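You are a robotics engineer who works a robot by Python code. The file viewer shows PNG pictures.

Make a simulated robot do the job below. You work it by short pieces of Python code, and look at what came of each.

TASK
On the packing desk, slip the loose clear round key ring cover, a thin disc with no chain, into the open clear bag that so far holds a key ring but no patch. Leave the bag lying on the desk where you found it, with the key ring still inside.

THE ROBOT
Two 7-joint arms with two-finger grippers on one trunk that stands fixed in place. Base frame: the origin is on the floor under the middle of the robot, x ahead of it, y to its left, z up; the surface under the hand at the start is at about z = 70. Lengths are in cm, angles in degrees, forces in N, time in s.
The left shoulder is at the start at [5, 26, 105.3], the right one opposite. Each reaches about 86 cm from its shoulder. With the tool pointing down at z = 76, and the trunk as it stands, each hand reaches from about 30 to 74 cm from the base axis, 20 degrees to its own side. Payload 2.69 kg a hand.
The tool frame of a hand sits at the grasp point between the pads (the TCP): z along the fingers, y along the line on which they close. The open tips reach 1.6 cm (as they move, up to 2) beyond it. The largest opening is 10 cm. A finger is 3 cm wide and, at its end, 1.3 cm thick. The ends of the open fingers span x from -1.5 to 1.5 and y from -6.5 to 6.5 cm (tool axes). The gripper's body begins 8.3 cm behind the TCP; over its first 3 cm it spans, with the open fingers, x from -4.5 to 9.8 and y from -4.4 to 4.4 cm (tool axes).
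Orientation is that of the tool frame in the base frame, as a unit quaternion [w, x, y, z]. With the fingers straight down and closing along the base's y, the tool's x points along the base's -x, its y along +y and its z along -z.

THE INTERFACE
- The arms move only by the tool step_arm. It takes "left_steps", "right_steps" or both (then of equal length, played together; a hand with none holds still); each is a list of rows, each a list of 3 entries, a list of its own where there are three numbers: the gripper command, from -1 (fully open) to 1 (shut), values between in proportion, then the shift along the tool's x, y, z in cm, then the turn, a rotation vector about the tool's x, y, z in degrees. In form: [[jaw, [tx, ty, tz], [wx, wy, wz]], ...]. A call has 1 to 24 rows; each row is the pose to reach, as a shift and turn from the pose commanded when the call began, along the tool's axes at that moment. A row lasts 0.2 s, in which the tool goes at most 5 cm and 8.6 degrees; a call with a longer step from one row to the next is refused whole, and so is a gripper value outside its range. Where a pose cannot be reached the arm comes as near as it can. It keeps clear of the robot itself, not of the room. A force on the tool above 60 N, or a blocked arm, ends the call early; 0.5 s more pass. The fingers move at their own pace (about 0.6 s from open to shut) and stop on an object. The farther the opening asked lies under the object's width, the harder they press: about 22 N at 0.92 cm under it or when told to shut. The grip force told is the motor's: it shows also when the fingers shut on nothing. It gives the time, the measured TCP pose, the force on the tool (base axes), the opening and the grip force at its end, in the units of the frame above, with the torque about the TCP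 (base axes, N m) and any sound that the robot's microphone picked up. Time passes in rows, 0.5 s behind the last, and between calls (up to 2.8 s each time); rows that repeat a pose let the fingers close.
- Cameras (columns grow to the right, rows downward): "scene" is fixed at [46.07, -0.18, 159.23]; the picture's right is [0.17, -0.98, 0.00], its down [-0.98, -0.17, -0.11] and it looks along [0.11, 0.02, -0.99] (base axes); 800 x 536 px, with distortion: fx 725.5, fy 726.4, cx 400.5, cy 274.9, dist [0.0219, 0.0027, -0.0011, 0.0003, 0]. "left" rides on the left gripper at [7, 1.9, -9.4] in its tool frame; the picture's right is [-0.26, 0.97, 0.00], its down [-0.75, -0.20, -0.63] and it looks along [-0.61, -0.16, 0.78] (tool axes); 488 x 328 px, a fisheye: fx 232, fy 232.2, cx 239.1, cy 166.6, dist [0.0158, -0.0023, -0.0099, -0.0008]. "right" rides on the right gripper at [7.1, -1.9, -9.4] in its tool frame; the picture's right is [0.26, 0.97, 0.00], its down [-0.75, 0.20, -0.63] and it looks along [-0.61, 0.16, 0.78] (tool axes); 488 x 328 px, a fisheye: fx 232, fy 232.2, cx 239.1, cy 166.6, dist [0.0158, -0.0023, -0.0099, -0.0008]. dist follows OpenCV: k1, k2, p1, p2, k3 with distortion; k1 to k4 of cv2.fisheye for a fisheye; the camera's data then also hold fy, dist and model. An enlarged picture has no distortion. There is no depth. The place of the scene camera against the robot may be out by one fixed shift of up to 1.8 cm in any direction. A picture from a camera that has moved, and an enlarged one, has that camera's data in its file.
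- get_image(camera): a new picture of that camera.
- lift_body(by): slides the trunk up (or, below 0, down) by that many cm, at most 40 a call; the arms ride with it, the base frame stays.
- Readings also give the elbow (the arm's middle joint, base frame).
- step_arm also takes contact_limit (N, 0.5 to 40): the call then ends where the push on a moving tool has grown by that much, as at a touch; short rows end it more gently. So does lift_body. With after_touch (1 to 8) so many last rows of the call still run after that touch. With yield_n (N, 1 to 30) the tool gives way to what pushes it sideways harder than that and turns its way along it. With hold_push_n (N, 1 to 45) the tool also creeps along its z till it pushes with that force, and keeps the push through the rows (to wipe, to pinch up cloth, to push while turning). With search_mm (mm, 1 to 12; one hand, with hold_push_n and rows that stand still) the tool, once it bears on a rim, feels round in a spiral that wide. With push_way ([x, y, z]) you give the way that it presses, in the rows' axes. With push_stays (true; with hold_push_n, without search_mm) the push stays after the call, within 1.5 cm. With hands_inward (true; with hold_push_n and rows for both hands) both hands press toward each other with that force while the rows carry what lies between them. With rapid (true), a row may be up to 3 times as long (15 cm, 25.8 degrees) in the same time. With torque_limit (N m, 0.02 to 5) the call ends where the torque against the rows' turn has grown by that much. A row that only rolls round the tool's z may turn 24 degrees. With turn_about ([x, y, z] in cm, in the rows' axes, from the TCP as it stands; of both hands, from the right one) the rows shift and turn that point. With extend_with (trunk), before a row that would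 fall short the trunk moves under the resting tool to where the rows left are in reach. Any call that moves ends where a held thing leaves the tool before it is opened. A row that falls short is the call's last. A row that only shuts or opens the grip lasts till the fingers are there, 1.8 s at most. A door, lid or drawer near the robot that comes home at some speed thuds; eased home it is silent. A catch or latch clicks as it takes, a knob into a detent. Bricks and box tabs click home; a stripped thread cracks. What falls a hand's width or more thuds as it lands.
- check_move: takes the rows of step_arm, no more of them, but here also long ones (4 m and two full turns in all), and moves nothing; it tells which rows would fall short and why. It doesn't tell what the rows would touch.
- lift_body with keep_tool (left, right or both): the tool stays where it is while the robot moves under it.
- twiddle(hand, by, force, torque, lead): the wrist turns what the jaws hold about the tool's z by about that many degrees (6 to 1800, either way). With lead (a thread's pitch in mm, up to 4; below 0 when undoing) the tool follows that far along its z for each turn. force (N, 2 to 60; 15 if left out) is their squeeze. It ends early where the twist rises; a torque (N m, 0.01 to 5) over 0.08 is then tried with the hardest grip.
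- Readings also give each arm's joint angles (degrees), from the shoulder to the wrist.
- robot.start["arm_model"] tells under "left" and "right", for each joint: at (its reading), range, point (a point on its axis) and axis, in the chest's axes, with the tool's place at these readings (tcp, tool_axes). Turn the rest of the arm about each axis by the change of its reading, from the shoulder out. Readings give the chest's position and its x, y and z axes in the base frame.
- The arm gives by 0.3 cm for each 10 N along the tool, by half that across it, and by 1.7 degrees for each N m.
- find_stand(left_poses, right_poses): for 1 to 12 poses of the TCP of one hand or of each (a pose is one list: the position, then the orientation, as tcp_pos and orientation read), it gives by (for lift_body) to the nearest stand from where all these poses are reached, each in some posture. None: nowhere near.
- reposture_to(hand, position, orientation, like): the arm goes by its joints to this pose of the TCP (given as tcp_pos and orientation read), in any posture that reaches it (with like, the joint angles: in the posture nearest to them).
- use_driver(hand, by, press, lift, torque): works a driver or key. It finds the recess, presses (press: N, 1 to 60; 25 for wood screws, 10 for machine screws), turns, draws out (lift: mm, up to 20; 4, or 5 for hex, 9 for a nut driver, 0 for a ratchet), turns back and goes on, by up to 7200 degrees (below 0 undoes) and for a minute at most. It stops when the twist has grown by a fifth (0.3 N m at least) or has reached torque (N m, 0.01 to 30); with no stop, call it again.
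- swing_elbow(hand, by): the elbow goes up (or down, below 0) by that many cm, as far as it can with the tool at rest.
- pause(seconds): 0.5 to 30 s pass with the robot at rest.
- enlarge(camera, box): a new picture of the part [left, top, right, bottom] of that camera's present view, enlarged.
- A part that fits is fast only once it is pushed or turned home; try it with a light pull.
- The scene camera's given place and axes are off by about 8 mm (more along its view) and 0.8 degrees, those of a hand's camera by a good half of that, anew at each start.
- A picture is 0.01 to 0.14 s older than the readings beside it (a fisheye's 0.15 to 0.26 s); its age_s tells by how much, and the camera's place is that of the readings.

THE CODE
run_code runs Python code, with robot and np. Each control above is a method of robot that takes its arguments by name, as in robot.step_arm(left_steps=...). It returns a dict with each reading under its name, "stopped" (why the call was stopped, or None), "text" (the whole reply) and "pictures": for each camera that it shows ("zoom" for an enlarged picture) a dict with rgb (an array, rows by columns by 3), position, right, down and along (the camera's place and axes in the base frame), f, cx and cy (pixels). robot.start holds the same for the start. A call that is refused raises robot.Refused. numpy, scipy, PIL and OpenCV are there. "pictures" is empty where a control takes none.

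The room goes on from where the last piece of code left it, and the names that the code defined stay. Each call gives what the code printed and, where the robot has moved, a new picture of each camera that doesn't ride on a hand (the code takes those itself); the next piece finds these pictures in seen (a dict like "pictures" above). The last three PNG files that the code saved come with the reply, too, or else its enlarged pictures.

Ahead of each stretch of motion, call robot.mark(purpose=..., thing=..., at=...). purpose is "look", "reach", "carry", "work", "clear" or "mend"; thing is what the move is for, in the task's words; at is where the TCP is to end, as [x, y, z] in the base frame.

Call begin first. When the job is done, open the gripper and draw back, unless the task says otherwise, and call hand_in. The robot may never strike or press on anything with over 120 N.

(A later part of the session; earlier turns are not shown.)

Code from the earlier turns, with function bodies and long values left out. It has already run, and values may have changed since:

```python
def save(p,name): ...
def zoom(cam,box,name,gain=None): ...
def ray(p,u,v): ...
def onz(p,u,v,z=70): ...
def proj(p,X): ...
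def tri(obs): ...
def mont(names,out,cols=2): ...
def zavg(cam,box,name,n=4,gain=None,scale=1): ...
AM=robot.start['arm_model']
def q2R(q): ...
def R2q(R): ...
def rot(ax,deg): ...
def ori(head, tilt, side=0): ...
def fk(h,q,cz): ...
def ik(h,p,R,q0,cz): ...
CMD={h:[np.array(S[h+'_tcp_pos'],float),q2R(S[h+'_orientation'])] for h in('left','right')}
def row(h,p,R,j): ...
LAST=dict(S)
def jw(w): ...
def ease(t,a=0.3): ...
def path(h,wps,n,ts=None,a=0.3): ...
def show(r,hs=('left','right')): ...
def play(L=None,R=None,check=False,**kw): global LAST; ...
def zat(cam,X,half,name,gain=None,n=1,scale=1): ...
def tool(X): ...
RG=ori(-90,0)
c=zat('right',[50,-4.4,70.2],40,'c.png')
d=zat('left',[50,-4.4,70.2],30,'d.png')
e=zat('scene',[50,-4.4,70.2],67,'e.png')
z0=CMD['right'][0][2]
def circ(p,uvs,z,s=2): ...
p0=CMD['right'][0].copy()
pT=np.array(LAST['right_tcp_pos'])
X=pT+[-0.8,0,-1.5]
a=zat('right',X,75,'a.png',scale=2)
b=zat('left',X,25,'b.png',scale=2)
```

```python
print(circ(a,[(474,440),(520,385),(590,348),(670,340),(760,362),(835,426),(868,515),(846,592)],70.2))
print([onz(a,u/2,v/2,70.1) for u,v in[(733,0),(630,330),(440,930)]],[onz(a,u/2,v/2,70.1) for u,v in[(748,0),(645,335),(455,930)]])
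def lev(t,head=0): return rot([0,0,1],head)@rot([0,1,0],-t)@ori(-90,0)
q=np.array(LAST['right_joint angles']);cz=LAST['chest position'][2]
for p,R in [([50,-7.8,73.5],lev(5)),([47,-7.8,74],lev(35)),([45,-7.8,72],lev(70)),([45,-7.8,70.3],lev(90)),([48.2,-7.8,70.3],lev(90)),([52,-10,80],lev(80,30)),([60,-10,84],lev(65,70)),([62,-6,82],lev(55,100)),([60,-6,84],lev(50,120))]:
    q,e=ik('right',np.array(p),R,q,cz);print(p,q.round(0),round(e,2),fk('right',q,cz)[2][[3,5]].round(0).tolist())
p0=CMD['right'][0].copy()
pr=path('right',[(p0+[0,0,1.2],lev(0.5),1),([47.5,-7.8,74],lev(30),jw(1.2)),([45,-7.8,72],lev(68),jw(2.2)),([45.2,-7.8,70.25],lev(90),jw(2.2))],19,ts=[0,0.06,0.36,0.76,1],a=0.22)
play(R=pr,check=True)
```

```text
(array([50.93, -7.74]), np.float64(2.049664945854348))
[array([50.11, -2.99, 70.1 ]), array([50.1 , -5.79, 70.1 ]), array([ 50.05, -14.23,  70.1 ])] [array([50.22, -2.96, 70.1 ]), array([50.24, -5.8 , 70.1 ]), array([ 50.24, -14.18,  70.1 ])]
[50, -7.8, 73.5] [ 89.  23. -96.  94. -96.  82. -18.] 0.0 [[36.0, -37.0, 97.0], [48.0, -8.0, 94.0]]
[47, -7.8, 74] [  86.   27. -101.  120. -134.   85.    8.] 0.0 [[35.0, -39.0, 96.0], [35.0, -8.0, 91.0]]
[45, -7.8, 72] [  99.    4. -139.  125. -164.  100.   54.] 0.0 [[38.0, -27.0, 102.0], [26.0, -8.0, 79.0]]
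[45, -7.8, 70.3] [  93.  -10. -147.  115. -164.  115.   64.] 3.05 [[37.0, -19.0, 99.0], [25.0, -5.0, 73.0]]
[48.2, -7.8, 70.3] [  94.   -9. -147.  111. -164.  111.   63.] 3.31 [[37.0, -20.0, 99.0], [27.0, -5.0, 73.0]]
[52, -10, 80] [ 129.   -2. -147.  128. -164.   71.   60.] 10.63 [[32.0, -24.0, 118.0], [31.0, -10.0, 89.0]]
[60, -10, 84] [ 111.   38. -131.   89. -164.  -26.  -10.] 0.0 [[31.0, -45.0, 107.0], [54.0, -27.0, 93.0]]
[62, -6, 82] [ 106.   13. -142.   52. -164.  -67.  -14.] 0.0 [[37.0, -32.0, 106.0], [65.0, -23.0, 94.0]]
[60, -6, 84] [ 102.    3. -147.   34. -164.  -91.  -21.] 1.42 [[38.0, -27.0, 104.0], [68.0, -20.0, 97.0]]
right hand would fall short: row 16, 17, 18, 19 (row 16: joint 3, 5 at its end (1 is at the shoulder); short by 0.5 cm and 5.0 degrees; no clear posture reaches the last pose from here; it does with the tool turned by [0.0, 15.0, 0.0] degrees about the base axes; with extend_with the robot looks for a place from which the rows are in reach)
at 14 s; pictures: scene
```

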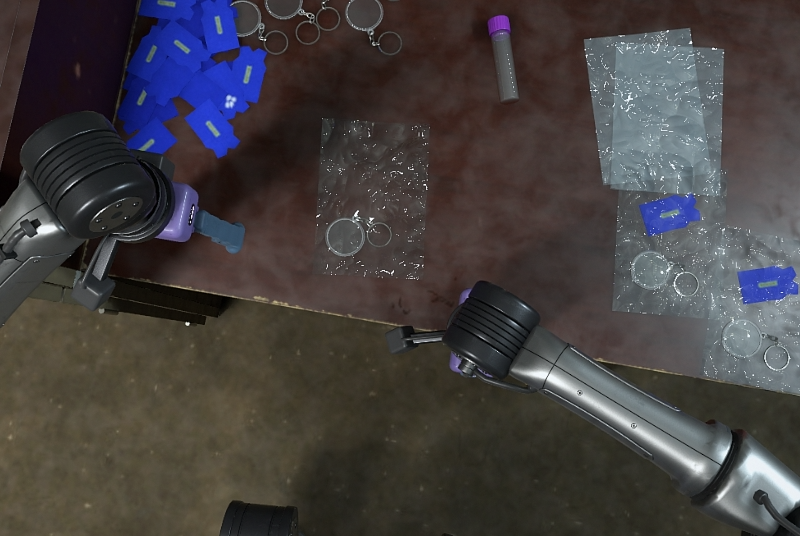

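```python
rng=np.random.default_rng(0)
def allik(h,p,R,cz,n=40):
    rg=np.array(AM[h]['range']);out=[]
    for i in range(n):
        q,e=ik(h,np.array(p),R,rng.uniform(rg[:,0]*.8,rg[:,1]*.8),cz)
        if e<0.05: out.append(q)
    return sorted(out,key=lambda q:(q[5]>0,q[2]))
for q in allik('right',[45.2,-7.8,70.25],lev(90),cz,30): print(q.round(0),fk('right',q,cz)[2][3].round(0))
for hd in (0,10,20,30,45):
  for x in (45.5,48.2):
    p=[x,-7.8-(48.9-x)*np.tan(np.radians(hd)),70.2]
    print(hd,x,robot.check_move(right_steps=[row('right',p,lev(90,hd),1)])['text'],'|',robot.find_stand(right_poses=[p+R2q(lev(90,hd))])['text'])
```

```text
[  44.   27.  -99.  114.  -50.  -94. -172.] [ 26. -39.  76.]
[  44.   27.  -99.  114.  -50.  -94. -172.] [ 26. -39.  76.]
[ 12.  23. -65. 114. -67. -68. 172.] [ 12. -37.  68.]
[ 12.  23. -65. 114. -67. -68. 172.] [ 12. -37.  68.]
[  3.  18. -55. 114. -71. -59. 168.] [  8. -35.  67.]
[-24. -15. -24. 114. -90. -16. 156.] [ -6. -17.  69.]
[-25. -18. -22. 114. -92. -12. 157.] [ -7. -15.  69.]
[  45.   27. -101.  114.  131.   95.    9.] [ 26. -39.  77.]
[ 17.  25. -71. 114. 116.  73.  -5.] [ 15. -38.  69.]
[  1.  17. -54. 114. 108.  57. -13.] [  7. -34.  66.]
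[-16.  -1. -34. 114.  98.  33. -21.] [ -2. -24.  66.]
[-24. -15. -24. 114.  91.  16. -24.] [ -6. -17.  68.]
[-27. -23. -19. 114.  82.   7. -20.] [ -7. -13.  71.]
[-27. -23. -19. 114.  82.   7. -21.] [ -7. -13.  71.]
[-27. -23. -19. 114.  81.   7. -20.] [ -7. -13.  71.]
0 45.5 right hand would fall short: row 1 (row 1: joint 3, 5 at its end (1 is at the shoulder); short by 0.8 cm and 14.0 degrees; no clear posture reaches the last pose from here; it does with the tool turned by [0.0, 15.0, 0.0] degrees about the base axes; with extend_with the robot looks for a place from which the rows are in reach) | by: None
0 48.2 right hand would fall short: row 1 (row 1: joint 3, 5 at its end (1 is at the shoulder); short by 0.5 cm and 15.0 degrees; no clear posture reaches the last pose from here; it does with the tool turned by [0.0, 15.0, 0.0] degrees about the base axes; with extend_with the robot looks for a place from which the rows are in reach) | by: None
10 45.5 right hand would fall short: row 1 (row 1: joint 3, 5 at its end (1 is at the shoulder); short by 1.6 cm and 28.0 degrees; no clear posture reaches the last pose from here; it does with the tool turned by [-3.0, 15.0, 0.0] degrees about the base axes; with extend_with the robot looks for a place from which the rows are in reach) | by: None
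10 48.2 right hand would fall short: row 1 (row 1: joint 3, 5 at its end (1 is at the shoulder); short by 0.9 cm and 28.0 degrees; another posture of the arm reaches the last pose; with extend_with the robot looks for a place from which the rows are in reach) | by: None
20 45.5 right hand would fall short: row 1 (row 1: joint 5 at its end (1 is at the shoulder); short by 2.2 cm and 38.0 degrees; another posture of the arm reaches the last pose; with extend_with the robot looks for a place from which the rows are in reach) | by: 0.0
20 48.2 right hand would fall short: row 1 (row 1: joint 5 at its end (1 is at the shoulder); short by 1.1 cm and 38.0 degrees; another posture of the arm reaches the last pose; with extend_with the robot looks for a place from which the rows are in reach) | by: 10.0
30 45.5 right hand would fall short: row 1 (row 1: joint 5 at its end (1 is at the shoulder); short by 2.4 cm and 42.0 degrees; another posture of the arm reaches the last pose; with extend_with the robot looks for a place from which the rows are in reach) | by: 0.0
30 48.2 right hand would fall short: row 1 (row 1: joint 5 at its end (1 is at the shoulder); short by 1.2 cm and 41.0 degrees; another posture of the arm reaches the last pose; with extend_with the robot looks for a place from which the rows are in reach) | by: 0.0
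45 45.5 every row is in reach | by: 0.0
45 48.2 every row is in reach | by: 0.0
at 14 s; pictures: scene
```

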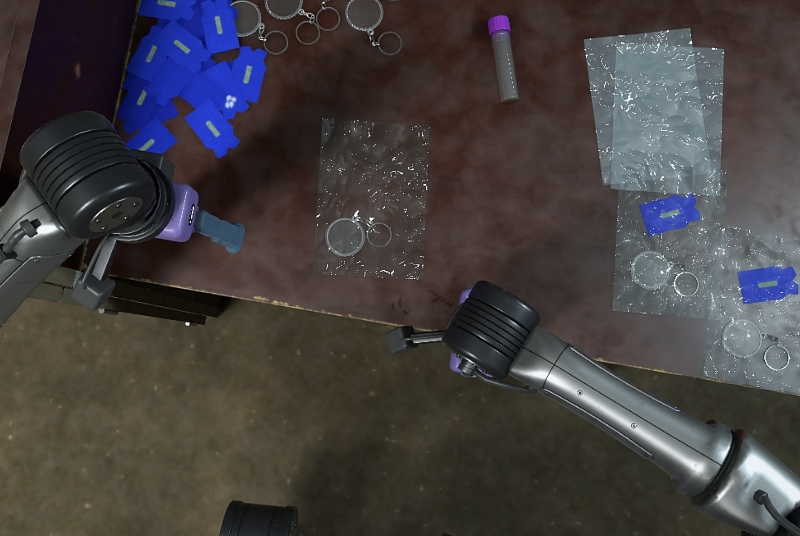

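```python
def pinch_pose(hd,face=49.85,yc=-7.8,s=-0.5,gap=0.12,z=70.25,back=0):
    R=lev(90,hd);end=np.array([face-0.65-gap,yc+s,z])
    return end+0.85*R[:,0]-(0.95+back)*R[:,2],R
p0=CMD['right'][0].copy()
for hd in (20,25,30,35,40):
  for hm in (hd*0.8,hd+10,hd+25):
    pp,R=pinch_pose(hd);pb,_=pinch_pose(hd,back=3)
    W=[(p0+[0,0,1.2],lev(0.5),1),([47.5,-8.5,74],lev(30,hm*0.6),jw(1.2)),(pb+[-0.2,-0.2,1.8],lev(68,hm),jw(2.2)),(pb,R,jw(2.2)),(pp,R,1),(pp+[-1,0,3],R,1),([52,-12,80],lev(80,60),1),([60,-12,82],lev(60,95),1),([62,-4,80],lev(60,100),1)]
    print(hd,hm,pp,robot.check_move(right_steps=[row('right',*w) for w in W])['text'][:150])
for hd in (25,35):
    pp,R=pinch_pose(hd)
    for q in allik('right',pp,R,cz,20): 
        if q[5]>0: print(hd,q.round(0),fk('right',q,cz)[2][3].round(0))
```

```text
20 16.0 [47.9  -7.83 70.25] right hand would fall short: row 3, 4, 5, 6, 7, 8, 9 (row 3: joint 5 at its end (1 is at the shoulder); short by 1.2 cm and 15.0 degrees; another post
20 30 [47.9  -7.83 70.25] right hand would fall short: row 3, 4, 5, 6, 7 (row 3: joint 5 at its end (1 is at the shoulder); short by 1.5 cm and 17.0 degrees; another posture of
20 45 [47.9  -7.83 70.25] right hand would fall short: row 4, 5, 6 (row 4: the arm would meet the robot's body; short by 0.6 cm and 12.0 degrees; another posture of the arm rea
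25 20.0 [47.86 -7.93 70.25] right hand would fall short: row 3, 4, 5, 6, 7, 8 (row 3: joint 5 at its end (1 is at the shoulder); short by 1.4 cm and 16.0 degrees; another posture
25 35 [47.86 -7.93 70.25] right hand would fall short: row 3, 4, 5, 6, 7 (row 3: joint 5 at its end (1 is at the shoulder); short by 1.3 cm and 15.0 degrees; another posture of
25 50 [47.86 -7.93 70.25] right hand would fall short: row 5, 6 (row 5: the arm would meet the robot's body; short by 2.8 cm and 2.0 degrees; another posture of the arm reaches
30 24.0 [47.83 -8.04 70.25] right hand would fall short: row 3, 4, 5, 6, 7 (row 3: joint 5 at its end (1 is at the shoulder); short by 1.5 cm and 17.0 degrees; another posture of
30 40 [47.83 -8.04 70.25] every row is in reach
30 55 [47.83 -8.04 70.25] every row is in reach
35 28.0 [47.81 -8.15 70.25] right hand would fall short: row 3, 4, 5, 6, 7 (row 3: joint 5 at its end (1 is at the shoulder); short by 1.6 cm and 17.0 degrees; another posture of
35 45 [47.81 -8.15 70.25] every row is in reach
35 60 [47.81 -8.15 70.25] every row is in reach
40 32.0 [47.81 -8.26 70.25] right hand would fall short: row 3, 4, 5, 6 (row 3: joint 5 at its end (1 is at the shoulder); short by 1.4 cm and 17.0 degrees; another posture of th
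40 50 [47.81 -8.26 70.25] every row is in reach
40 65 [47.81 -8.26 70.25] every row is in reach
25 [  51.   41. -102.  115.  125.   61.   21.] [ 25. -46.  81.]
25 [  50.   41. -100.  115.  125.   60.   20.] [ 25. -46.  81.]
25 [ 47.  42. -97. 115. 124.  59.  19.] [ 24. -47.  80.]
25 [ 35.  42. -83. 115. 122.  51.  13.] [ 20. -46.  77.]
25 [ 22.  39. -67. 115. 121.  42.   5.] [ 16. -45.  74.]
25 [ 21.  39. -67. 115. 121.  41.   5.] [ 15. -45.  74.]
25 [  7.  32. -50. 115. 123.  30.  -8.] [ 10. -42.  70.]
25 [ -4.  20. -34. 115. 137.  17. -34.] [  4. -36.  67.]
25 [ -4.  20. -34. 115. 137.  17. -34.] [  4. -36.  67.]
25 [ -12.    5.  -21.  115. -164.   12. -105.] [ -0. -28.  66.]
25 [ -12.    5.  -21.  115. -164.   12. -105.] [ -0. -28.  66.]
25 [ -12.    5.  -21.  115. -163.   12. -107.] [ -0. -28.  66.]
35 [ 40.  47. -87. 114. 116.  40.  24.] [ 21. -49.  80.]
35 [ 40.  47. -86. 114. 116.  40.  24.] [ 21. -49.  80.]
35 [ 40.  47. -86. 114. 116.  40.  24.] [ 21. -49.  80.]
35 [  6.  34. -44. 114. 129.  14. -11.] [  9. -43.  71.]
35 [  -4.   23.  -29.  114. -164.    8.  -88.] [  5. -38.  67.]
35 [  -4.   23.  -29.  114. -164.    8.  -88.] [  5. -38.  67.]
at 14 s; pictures: scene
```

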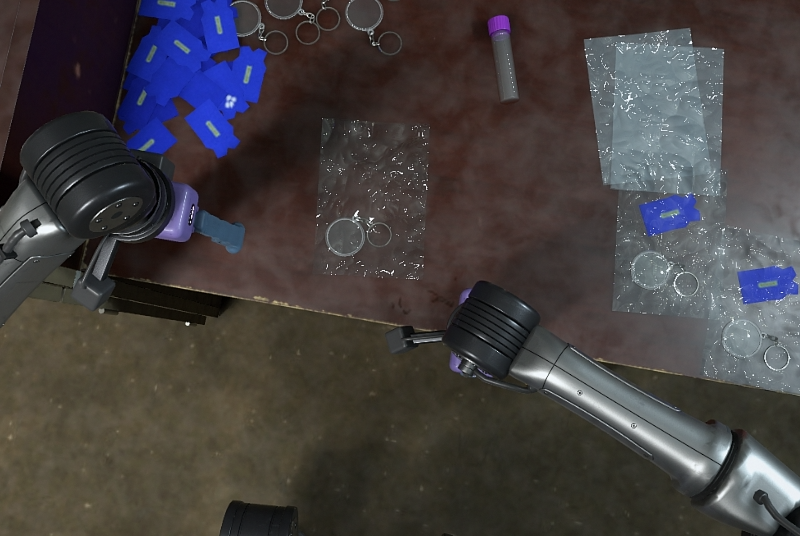

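```python
p0=CMD['right'][0].copy()
robot.mark(purpose='work',thing='clear round key ring cover',at=[50.0,-7.8,71.8])
r=play(R=path('right',[(p0+[-0.3,0,0],CMD['right'][1],1)],3,a=0.3),hold_push_n=3.5)
pT=np.array(LAST['right_tcp_pos']);RT=q2R(LAST['right_orientation'])
X=pT+[-0.8,0,-1.5]
a=zat('right',X,75,'a.png',scale=2)
```

```text
t 15.4 stopped None
right [50.01, -7.87, 71.76] cmd [50.01 -7.87 71.76] dR [0. 0. 0.] F [0.1, -0.1, 3.6] T [0.0, 0.0, -0.03] w 0.0 gf 17.2 q [86.8, 22.2, -96.0, 90.1, -93.2, 82.7, -22.0]
  > right joints allow a turn about the tool's z of: [190.0, -150.0]
at 15 s; pictures: scene, a.png
```

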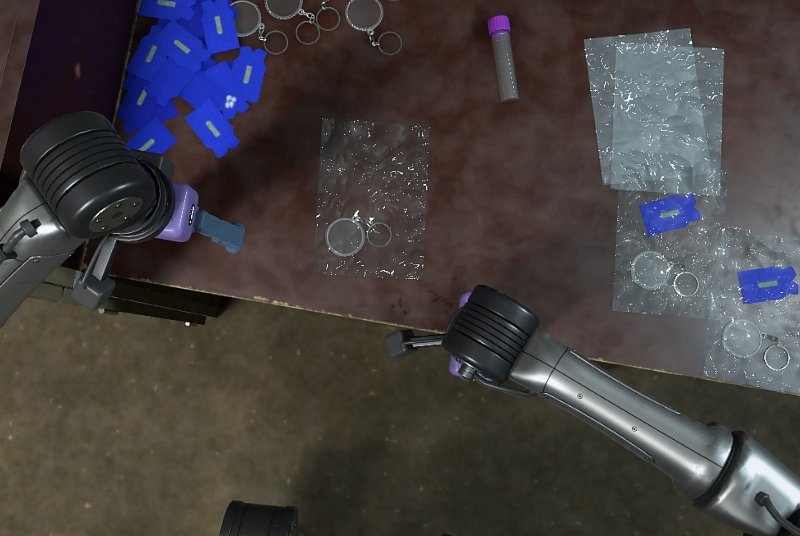

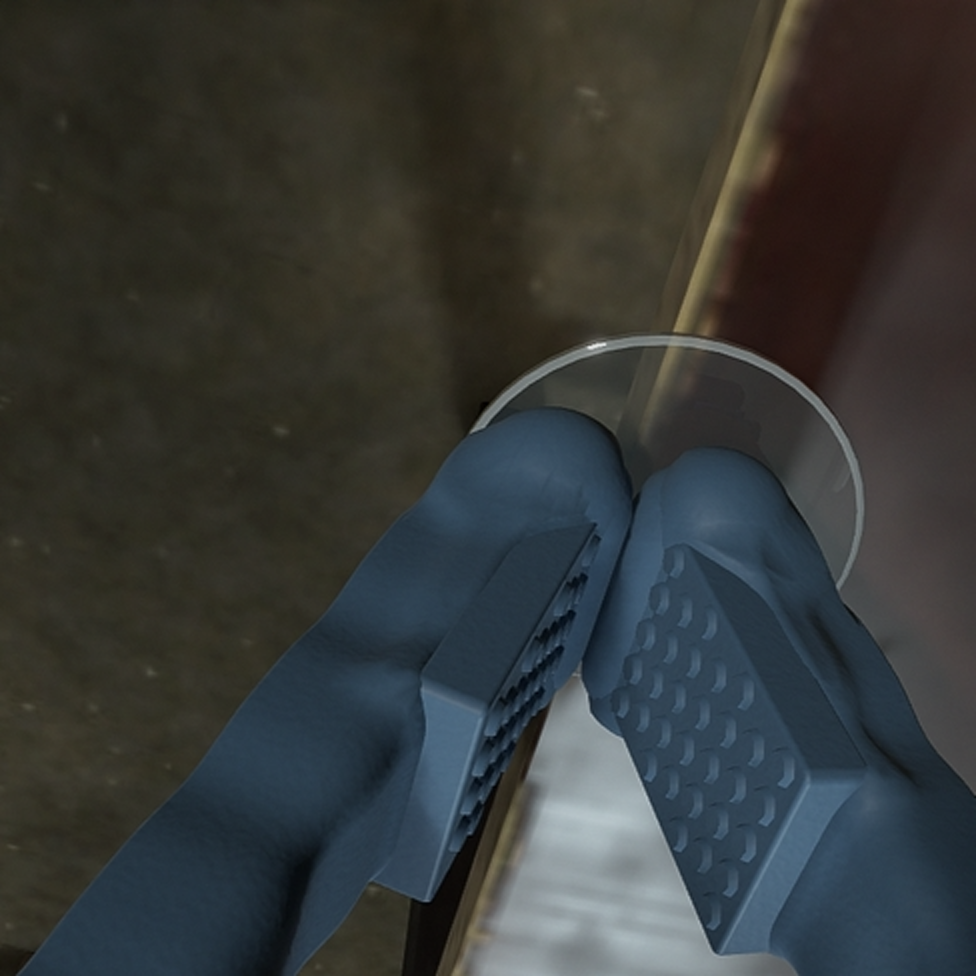

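```python
cc,rad=circ(a,[(470,432),(517,378),(587,341),(665,333),(756,355),(831,420),(864,505),(841,585)],70.2)
ed=np.mean([onz(a,u/2,v/2,70.1)[0] for u,v in[(785,0),(675,322),(470,930)]])
print(cc,rad,ed,cc[0]-ed)
HD=42
p0=CMD['right'][0].copy()
pb,R=pinch_pose(HD,s=-0.4,back=3.2,z=70.2)
pr=path('right',[(p0+[0,0,1.2],lev(0.5),1),([48,-8.7,74.3],lev(28,27),jw(1.3)),(pb+[-0.1,-0.1,2.0],lev(66,50),jw(2.2)),(pb,R,jw(2.2))],22,ts=[0,0.06,0.38,0.77,1],a=0.22)
if cc[0]-ed>0.42 and play(R=pr,check=True).startswith('every'):
    robot.mark(purpose='reach',thing='clear round key ring cover',at=[47.8,-8.2,70.2])
    r=play(R=pr)
    pR=robot.get_image(camera='right')['pictures']['right'];save(pR,'r.png')
    a=zat('right',[48.5,-8.5,70.2],70,'a.png',scale=2)
    e=zat('scene',[48.5,-8.5,70.2],67,'e.png')
```

```text
[50.61 -7.65] 2.0315236732439437 50.20718884379135 0.40633350930075096
at 15 s; pictures: none, as the robot has not moved
```

```python
R0=CMD['right'][1].copy()
pr=[(p0+[0.10,0,-0.05],R0,1)]+path('right',[(p0+[0.3,0,1.2],lev(0.5),1),([48.2,-8.7,74.3],lev(28,27),jw(1.3)),(pb+[-0.1,-0.1,2.0],lev(66,50),jw(2.2)),(pb,R,jw(2.2))],22,ts=[0,0.06,0.38,0.77,1],a=0.22)
for i in range(1,4): pr[i]=(np.array([max(pr[i][0][0],p0[0]+0.1+0.04*i),pr[i][0][1],pr[i][0][2]]),pr[i][1],pr[i][2])
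if play(R=pr,check=True).startswith('every'):
    robot.mark(purpose='reach',thing='clear round key ring cover',at=[47.8,-8.2,70.2])
    r=play(R=pr)
    pR=robot.get_image(camera='right')['pictures']['right'];save(pR,'r.png')
    a=zat('right',[48.5,-8.5,70.2],70,'a.png',scale=2)
    e=zat('scene',[48.5,-8.5,70.2],67,'e.png')
```

```text
every row is in reach
t 20.3 stopped None
right [45.4, -10.18, 70.21] cmd [ 45.43 -10.35  70.2 ] dR [-0.26  0.21  0.02] F [-0.4, 0.0, 0.5] T [-0.01, -0.03, -0.01] w 2.12 gf 0.0 q [-1.8, 36.8, -34.7, 116.4, -165.0, 1.8, -76.7]
  > right joints allow a turn about the tool's z of: [330.0, -90.0]
at 20 s; pictures: scene, r.png, a.png, e.png
```

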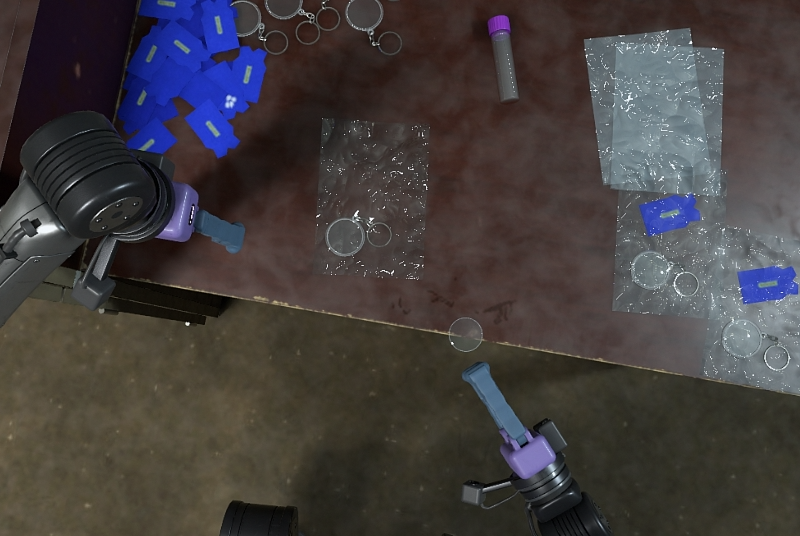

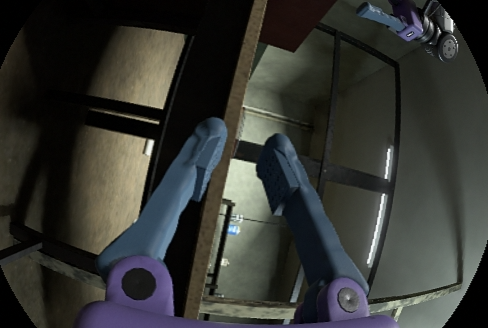

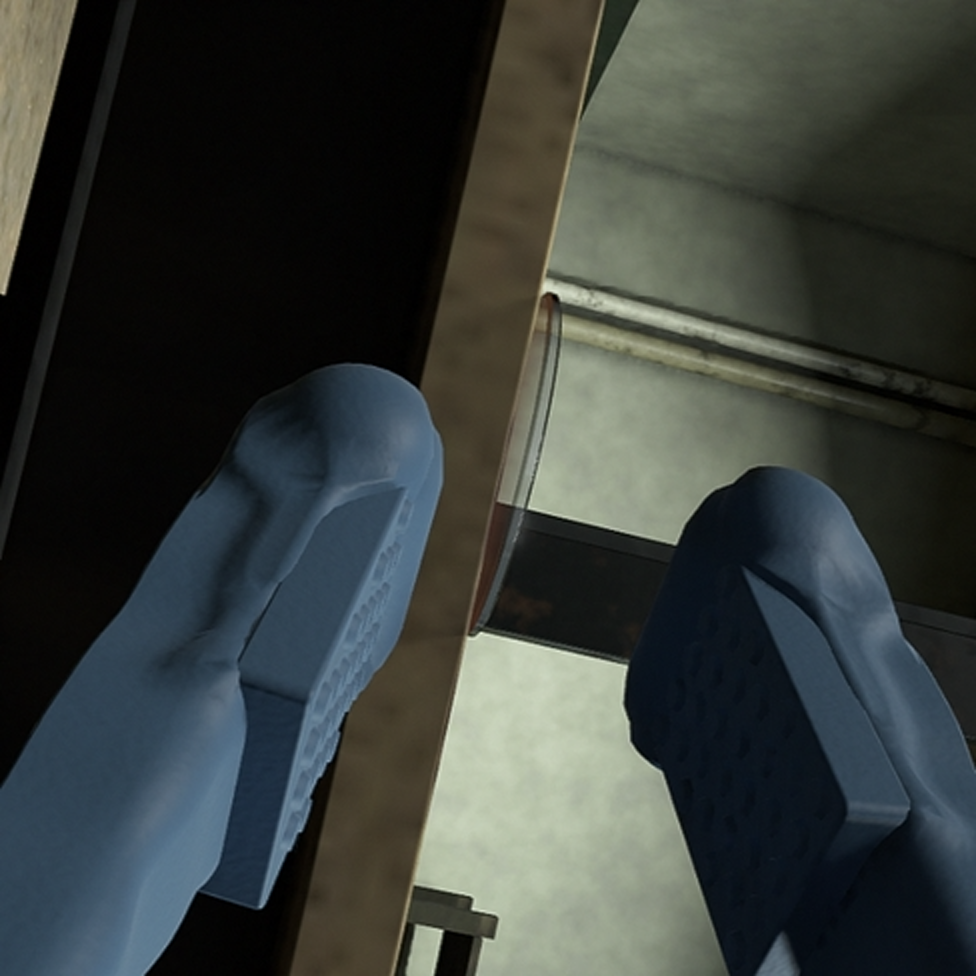

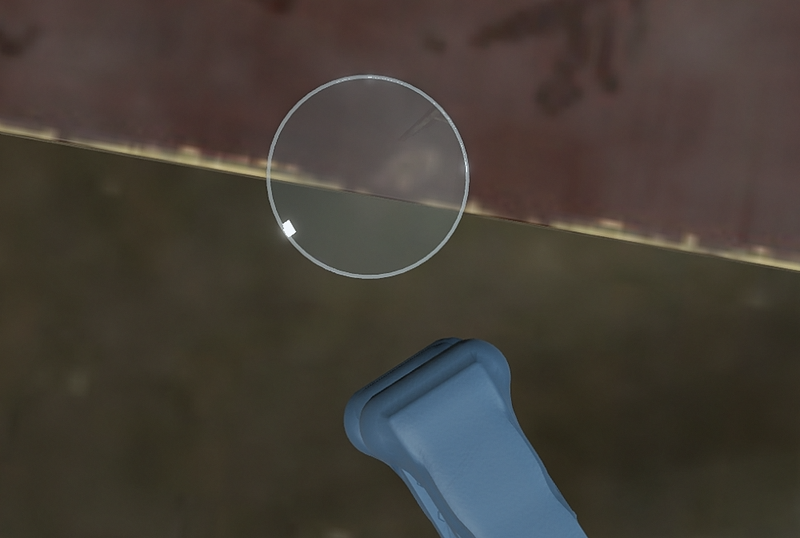

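```python
pT=np.array(LAST['right_tcp_pos']);RT=q2R(LAST['right_orientation'])
def onplane(p,u,v,n,X0):
    o,d=ray(p,u,v);n=np.array(n,float);return o+d*((np.array(X0)-o)@n)/(d@n)
print('disc',circ(e,[(267,176),(469,176),(368,75),(368,278)],70.1,1))
print('edge',onz(e,100,149,69.5),onz(e,700,254,69.5))
print('upper ends',onz(e,391,425,71.9),onz(e,480,370,71.9),'lower ends',onz(e,376,420,68.5),onz(e,452,369,68.5))
print('model ends',pT+RT@[0.85,0,1.15],pT+RT@[-0.85,0,1.15])
print('desk top edge',[onplane(a,u/2,v/2,[1,0,0],[49.95,0,0]) for u,v in[(603,20),(545,285),(465,640),(400,945)]])
print('desk lower edge',[onplane(a,u/2,v/2,[1,0,0],[49.95,0,0]) for u,v in[(500,0),(420,380),(295,960)]])
print('disc near rim',onplane(a,548/2,420/2,[1,0,0],[48.35,0,0]))
for uv,x in (((405,488),0.9),((305,700),0.9),((265,905),-0.9),((742,566),0.9),((846,805),0.9)):
    print(uv,tool(onplane(a,uv[0]/2,uv[1]/2,RT[:,0],pT+x*RT[:,0])))
print(a['position'])
```

```text
disc (array([50.34, -7.53]), np.float64(2.0729182826337857))
edge [49.96 -2.03 69.5 ] [ 49.97 -14.57  69.5 ]
upper ends [45.45 -8.64 71.9 ] [ 46.83 -10.21  71.9 ] lower ends [45.47 -8.64 68.5 ] [ 46.78 -10.03  68.5 ]
model ends [45.69 -8.78 70.2 ] [ 46.82 -10.04  70.2 ]
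desk top edge [array([49.95, -2.35, 70.48]), array([49.95, -5.56, 70.42]), array([49.95, -9.73, 70.32]), array([ 49.95, -13.18,  70.28])]
desk lower edge [array([49.95, -2.46, 69.27]), array([49.95, -6.97, 69.24]), array([ 49.95, -13.54,  69.18])]
disc near rim [48.35 -7.48 70.52]
(405, 488) [ 0.9  -1.17  0.7 ]
(305, 700) [ 0.9  -1.67 -2.11]
(265, 905) [-0.9  -1.63 -2.29]
(742, 566) [0.9  1.69 0.66]
(846, 805) [ 0.9   2.1  -2.09]
[ 33.56 -11.2   68.31]
at 20 s; pictures: none, as the robot has not moved
```

```python
p1=CMD['right'][0]+[2.38,2.33,0.08]
pr=path('right',[(p1,CMD['right'][1],jw(1.8))],8)
if play(R=pr,check=True).startswith('every'):
    r=play(R=pr,contact_limit=4)
    pT=np.array(LAST['right_tcp_pos']);RT=q2R(LAST['right_orientation'])
    a=zat('right',[49,-7.8,70.3],55,'a.png',scale=2,gain=(0,180))
    e=zat('scene',[48.5,-8.5,70.2],67,'e.png')
```

```text
every row is in reach
t 22.4 stopped None
right [47.74, -8.0, 70.06] cmd [47.81 -8.02 70.28] dR [-0.26  0.21  0.02] F [0.2, 0.1, -0.2] T [-0.01, 0.0, 0.0] w 1.85 gf 0.0 q [2.8, 31.8, -36.2, 112.2, -149.4, 4.3, -93.5]
  > right joints allow a turn about the tool's z of: [200.0, -90.0]
at 22 s; pictures: scene, a.png, e.png
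```

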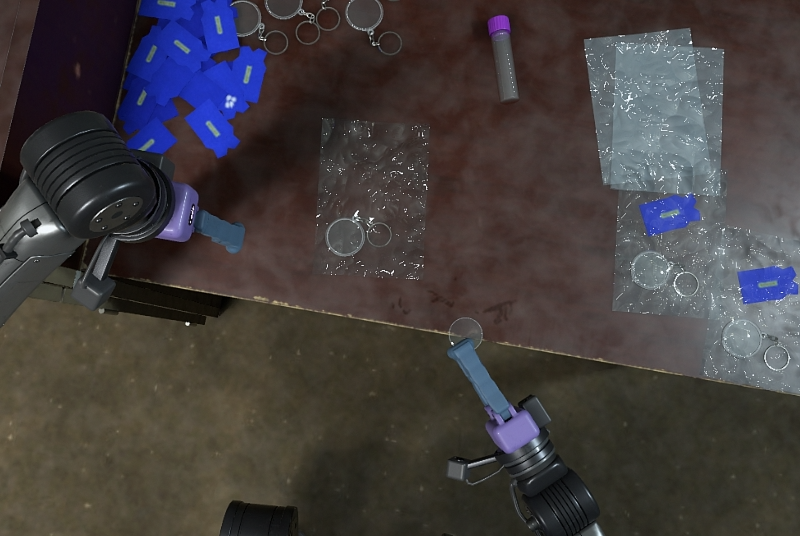

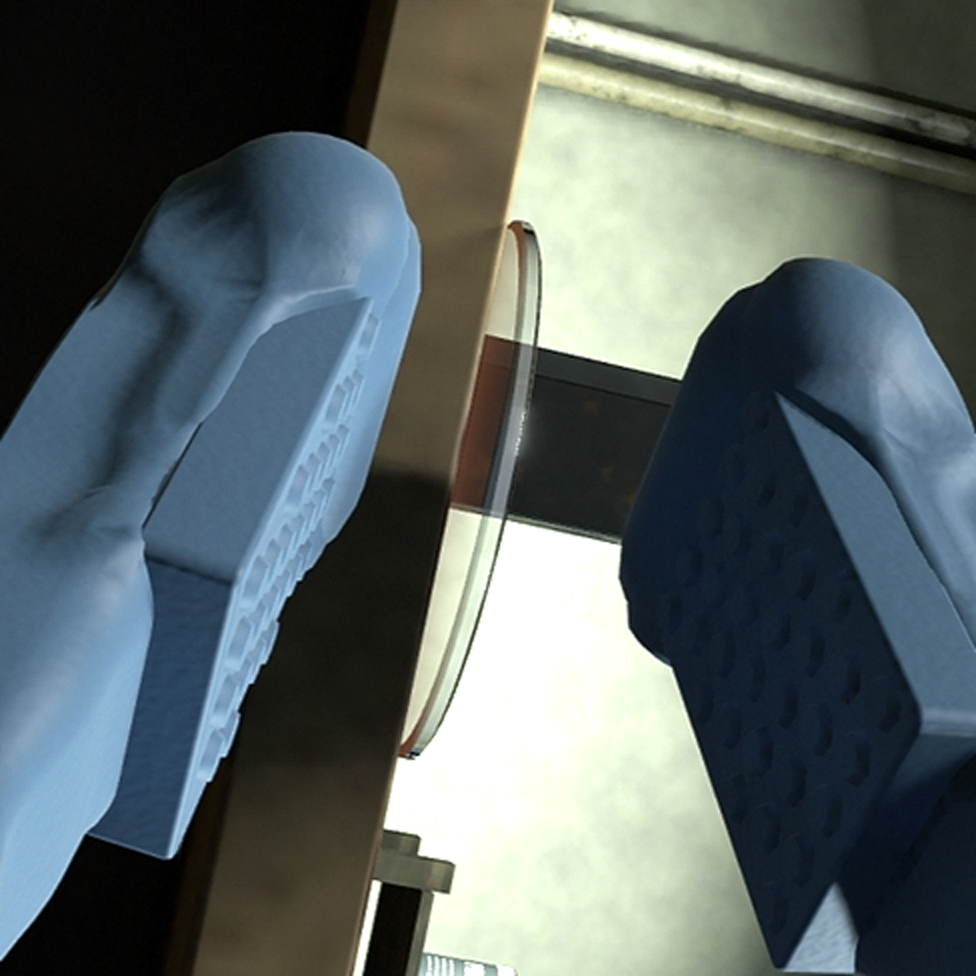

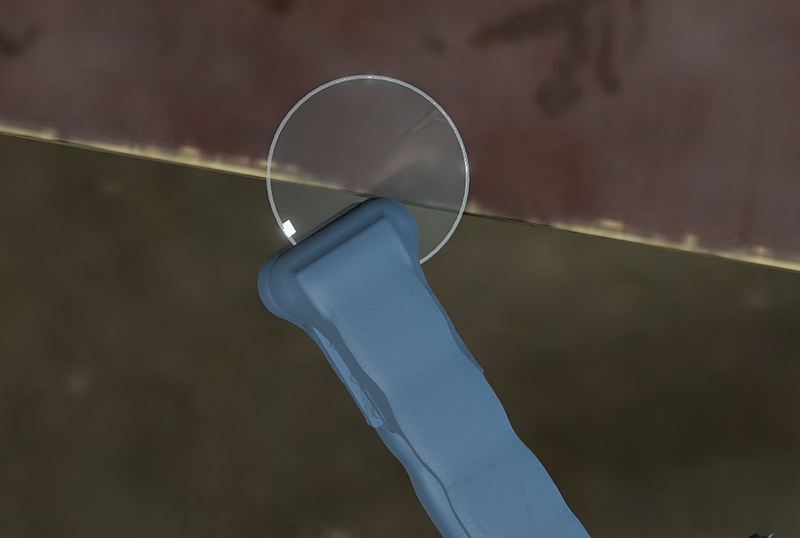

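```python
p1=CMD['right'][0].copy();R1=CMD['right'][1].copy()
dl=np.array([0.08,-0.05,0.08])
r=play(R=[(p1+dl*.3,R1,jw(1.2)),(p1+dl*.7,R1,jw(0.6)),(p1+dl,R1,1),(p1+dl,R1,1)])
a=zat('right',[49,-7.8,70.3],55,'a.png',scale=2,gain=(0,180))
e=zat('scene',[48.5,-8.5,70.2],67,'e.png')
```

```text
t 24.2 stopped None
right [47.87, -7.98, 70.23] cmd [47.89 -8.07 70.36] dR [-0.26  0.21  0.02] F [1.0, 0.2, 0.0] T [-0.01, 0.0, -0.01] w 0.15 gf 18.3 q [2.4, 31.1, -35.3, 112.1, -140.5, 4.9, -102.9]
  > right joints allow a turn about the tool's z of: [200.0, -90.0]
at 24 s; pictures: scene, a.png, e.png
```

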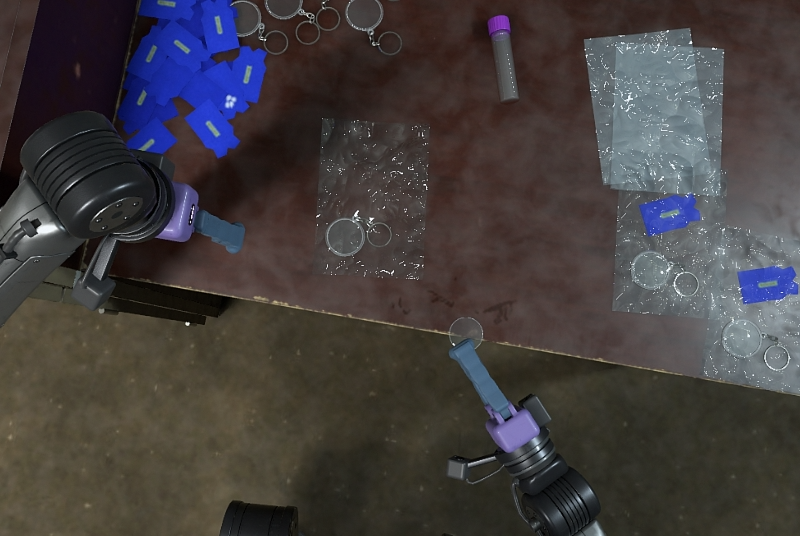

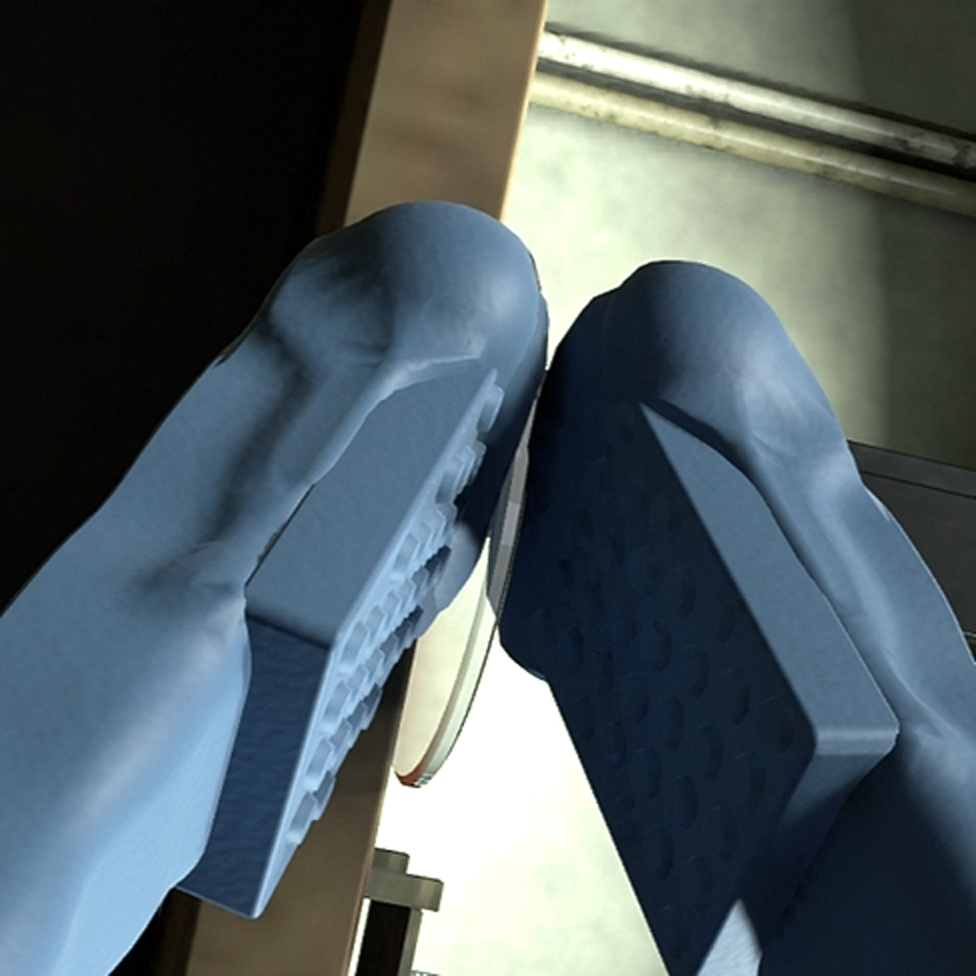

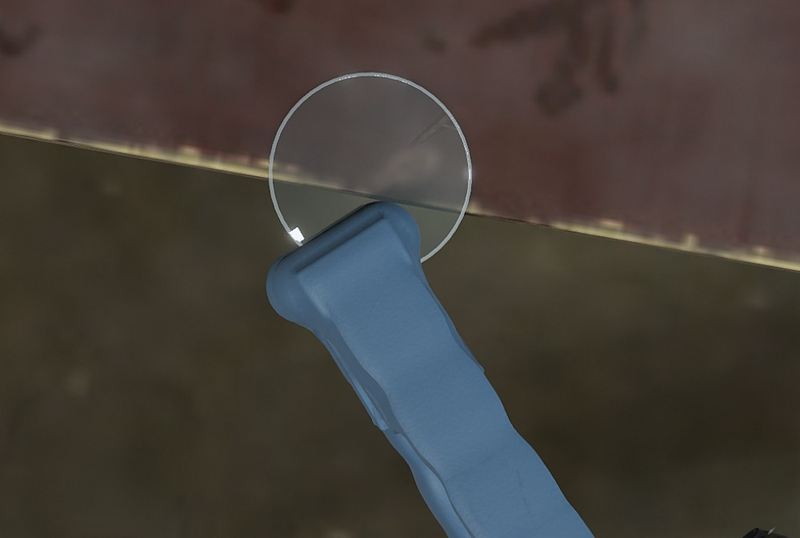

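```python
BH=7.0;ax=np.array([np.cos(np.radians(BH)),np.sin(np.radians(BH)),0]);MC=np.array([74.9,7.85,0])
LT=23
PL=MC-1.9*ax
p1=CMD['right'][0].copy();R1=CMD['right'][1].copy()
pr=path('right',[(p1+[-0.1,0,1.2],R1,1),(p1+[0.6,-0.2,3.6],lev(86,45),1),([54.5,-11,77],lev(78,56),1)],14,ts=[0,0.15,0.42,1])
pl=path('left',[([67.5,11,80],ori(5,18),jw(5)),(PL+[0,0,74.2]-0.4*ax,ori(BH,LT),jw(3.8))],14)
if play(L=pl,R=pr,check=True).startswith('every'):
    robot.mark(purpose='reach',thing='open clear bag (top film at its mouth)',at=[float(PL[0]),float(PL[1]),72.4])
    r=play(L=pl,R=pr)
    pL=robot.get_image(camera='left')['pictures']['left'];save(pL,'l.png')
    pR=robot.get_image(camera='right')['pictures']['right'];save(pR,'r.png')
    mont(['l.png','r.png'],'m1.png')
    a=zat('left',[73,7.6,70.5],95,'a.png',scale=2,gain=(0,180))
    b=zat('right',[73,7.6,71.5],45,'b.png',scale=2,gain=(0,180))
```

```text
every row is in reach
t 26.4 stopped stopped in row 9 (right hand): the held thing left the tool; the commanded pose is now the measured one
left [67.13, 11.43, 80.18] cmd [67.13 11.43 80.18] dR [0. 0. 0.] F [-0.1, 0.1, 0.5] T [0.02, -0.01, 0.02] w 4.88 gf 0.0 q [83.5, 13.7, -74.4, 60.7, 64.4, -87.5, 48.9]
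right [50.21, -8.82, 75.53] cmd [50.21 -8.82 75.53] dR [0. 0. 0.] F [-0.2, 0.3, 0.4] T [-0.02, 0.01, -0.01] w 0.02 gf 20.9 q [17.4, 40.6, -39.1, 115.8, -126.6, 17.5, -100.3]
  > left joints allow a turn about the tool's z of: [220.0, -130.0]
  > right joints allow a turn about the tool's z of: [190.0, -110.0]
  > stopped in row 9 (right hand): the held thing left the tool; the commanded pose is now the measured one
at 27 s; pictures: scene, m1.png, a.png, b.png
```

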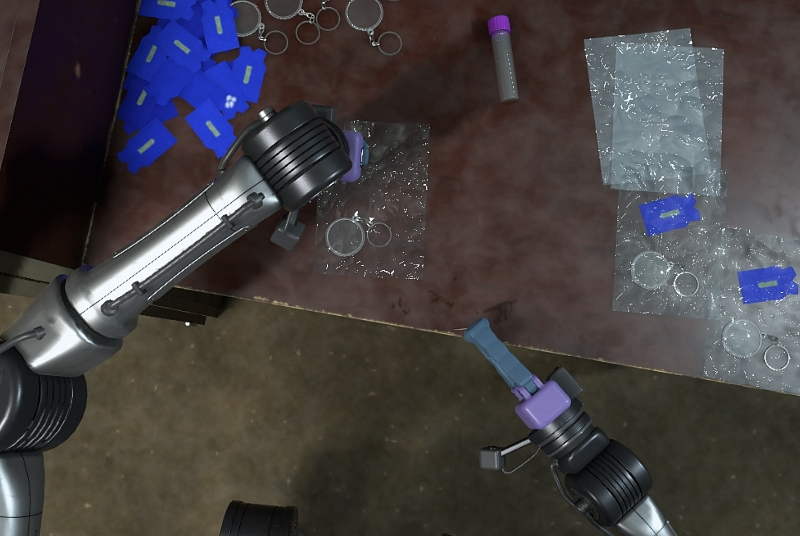

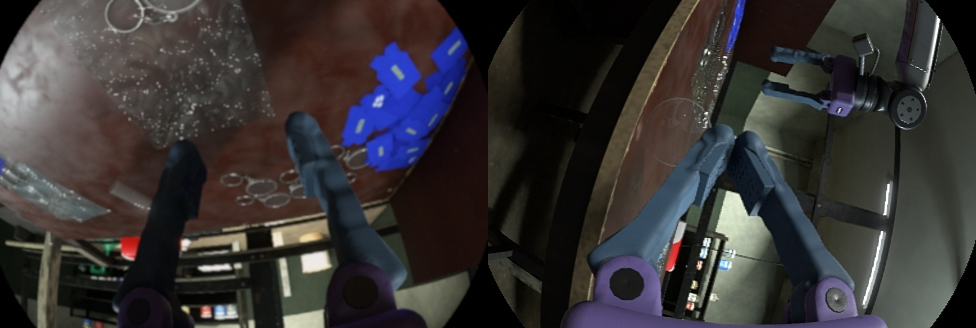

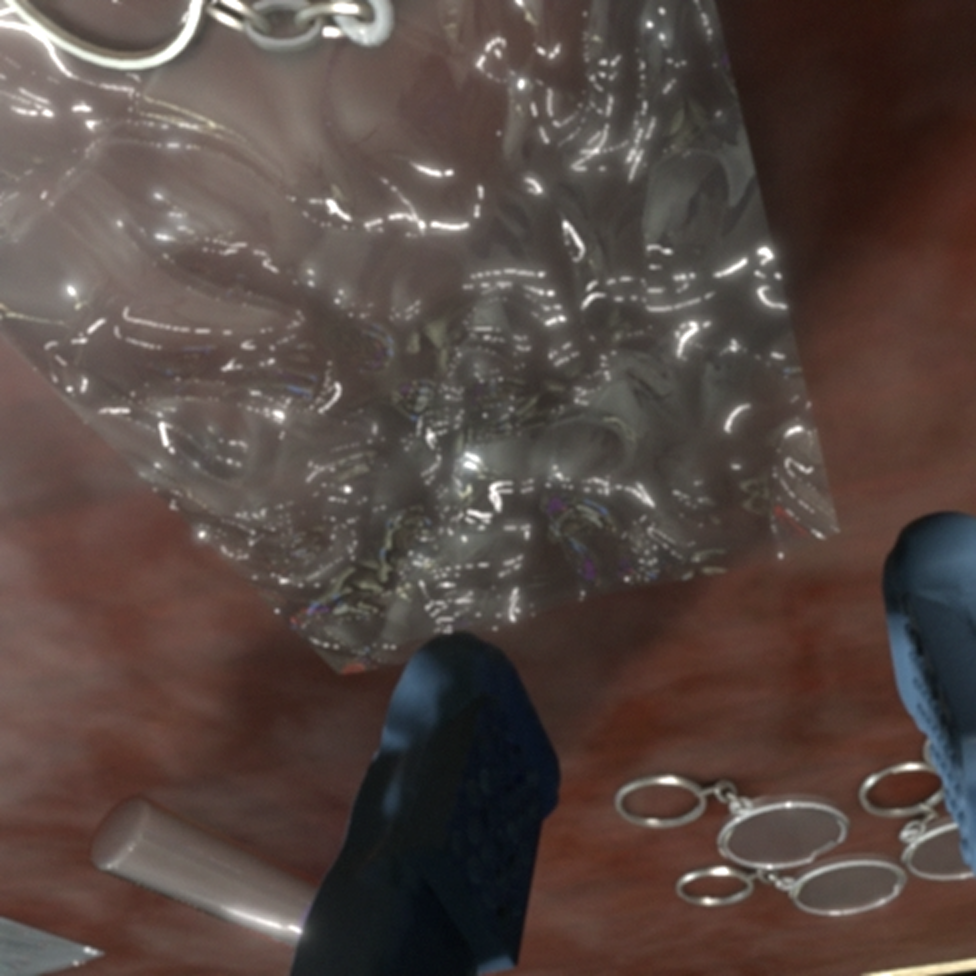

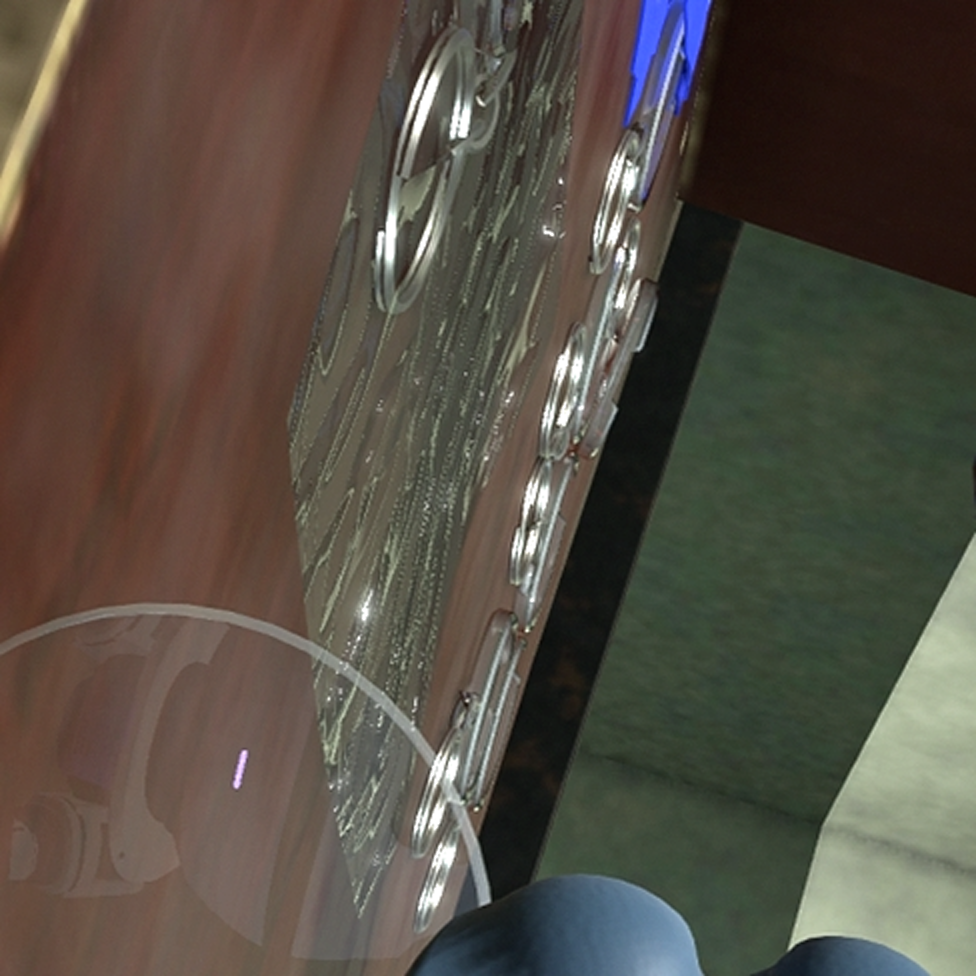

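```python
sc_prev=seen['scene']
g=robot.get_image(camera='scene');sc=g['pictures']['scene'];save(sc,'s.png');print(g['text'])
pR2=robot.get_image(camera='right')['pictures']['right'];save(pR2,'r2.png')
mont(['r.png','r2.png'],'m1.png')
e=zat('scene',[50.5,-7.5,71],67,'e.png')
save(sc,'s.png')
```

```text
taken
at 27 s; pictures: m1.png, e.png, s.png
```

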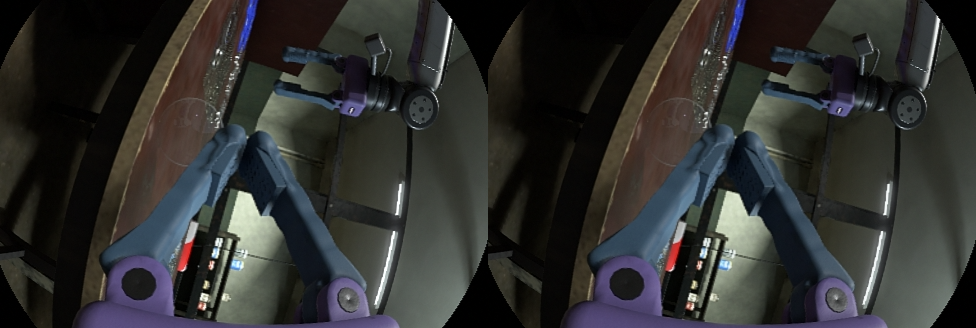

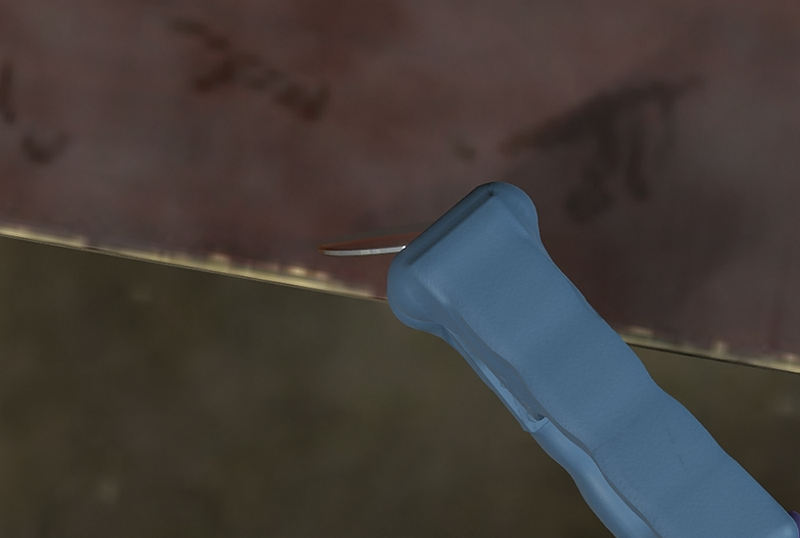

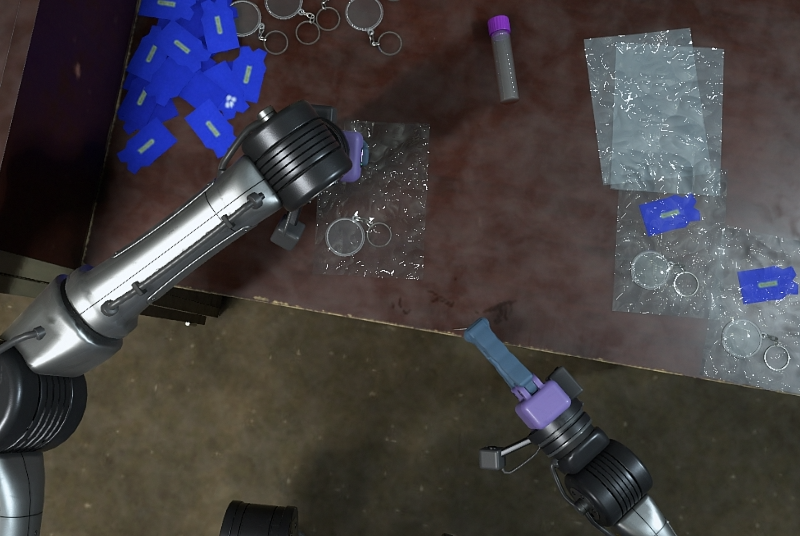

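```python
pT=np.array(LAST['right_tcp_pos']);RT=q2R(LAST['right_orientation']);print(pT,RT)
a=zat('right',[51.1,-7.3,72.6],58,'a.png',scale=2,gain=(10,150),n=4)
e=zat('scene',[51,-7.3,72],40,'e.png',gain=(20,140),n=6,scale=1.5)
pL=robot.get_image(camera='left')['pictures']['left'];print(proj(pL,[51.1,-7.3,72.2]))
print(robot.get_image(camera='left').keys())
```

```text
[50.21 -8.82 75.53] [[-0.76  0.08  0.64]
 [ 0.65  0.1   0.76]
 [ 0.    0.99 -0.13]]
[-20.59  14.63]
dict_keys(['stopped', 'text', 'taken', 'pictures'])
at 27 s; pictures: a.png, e.png
```

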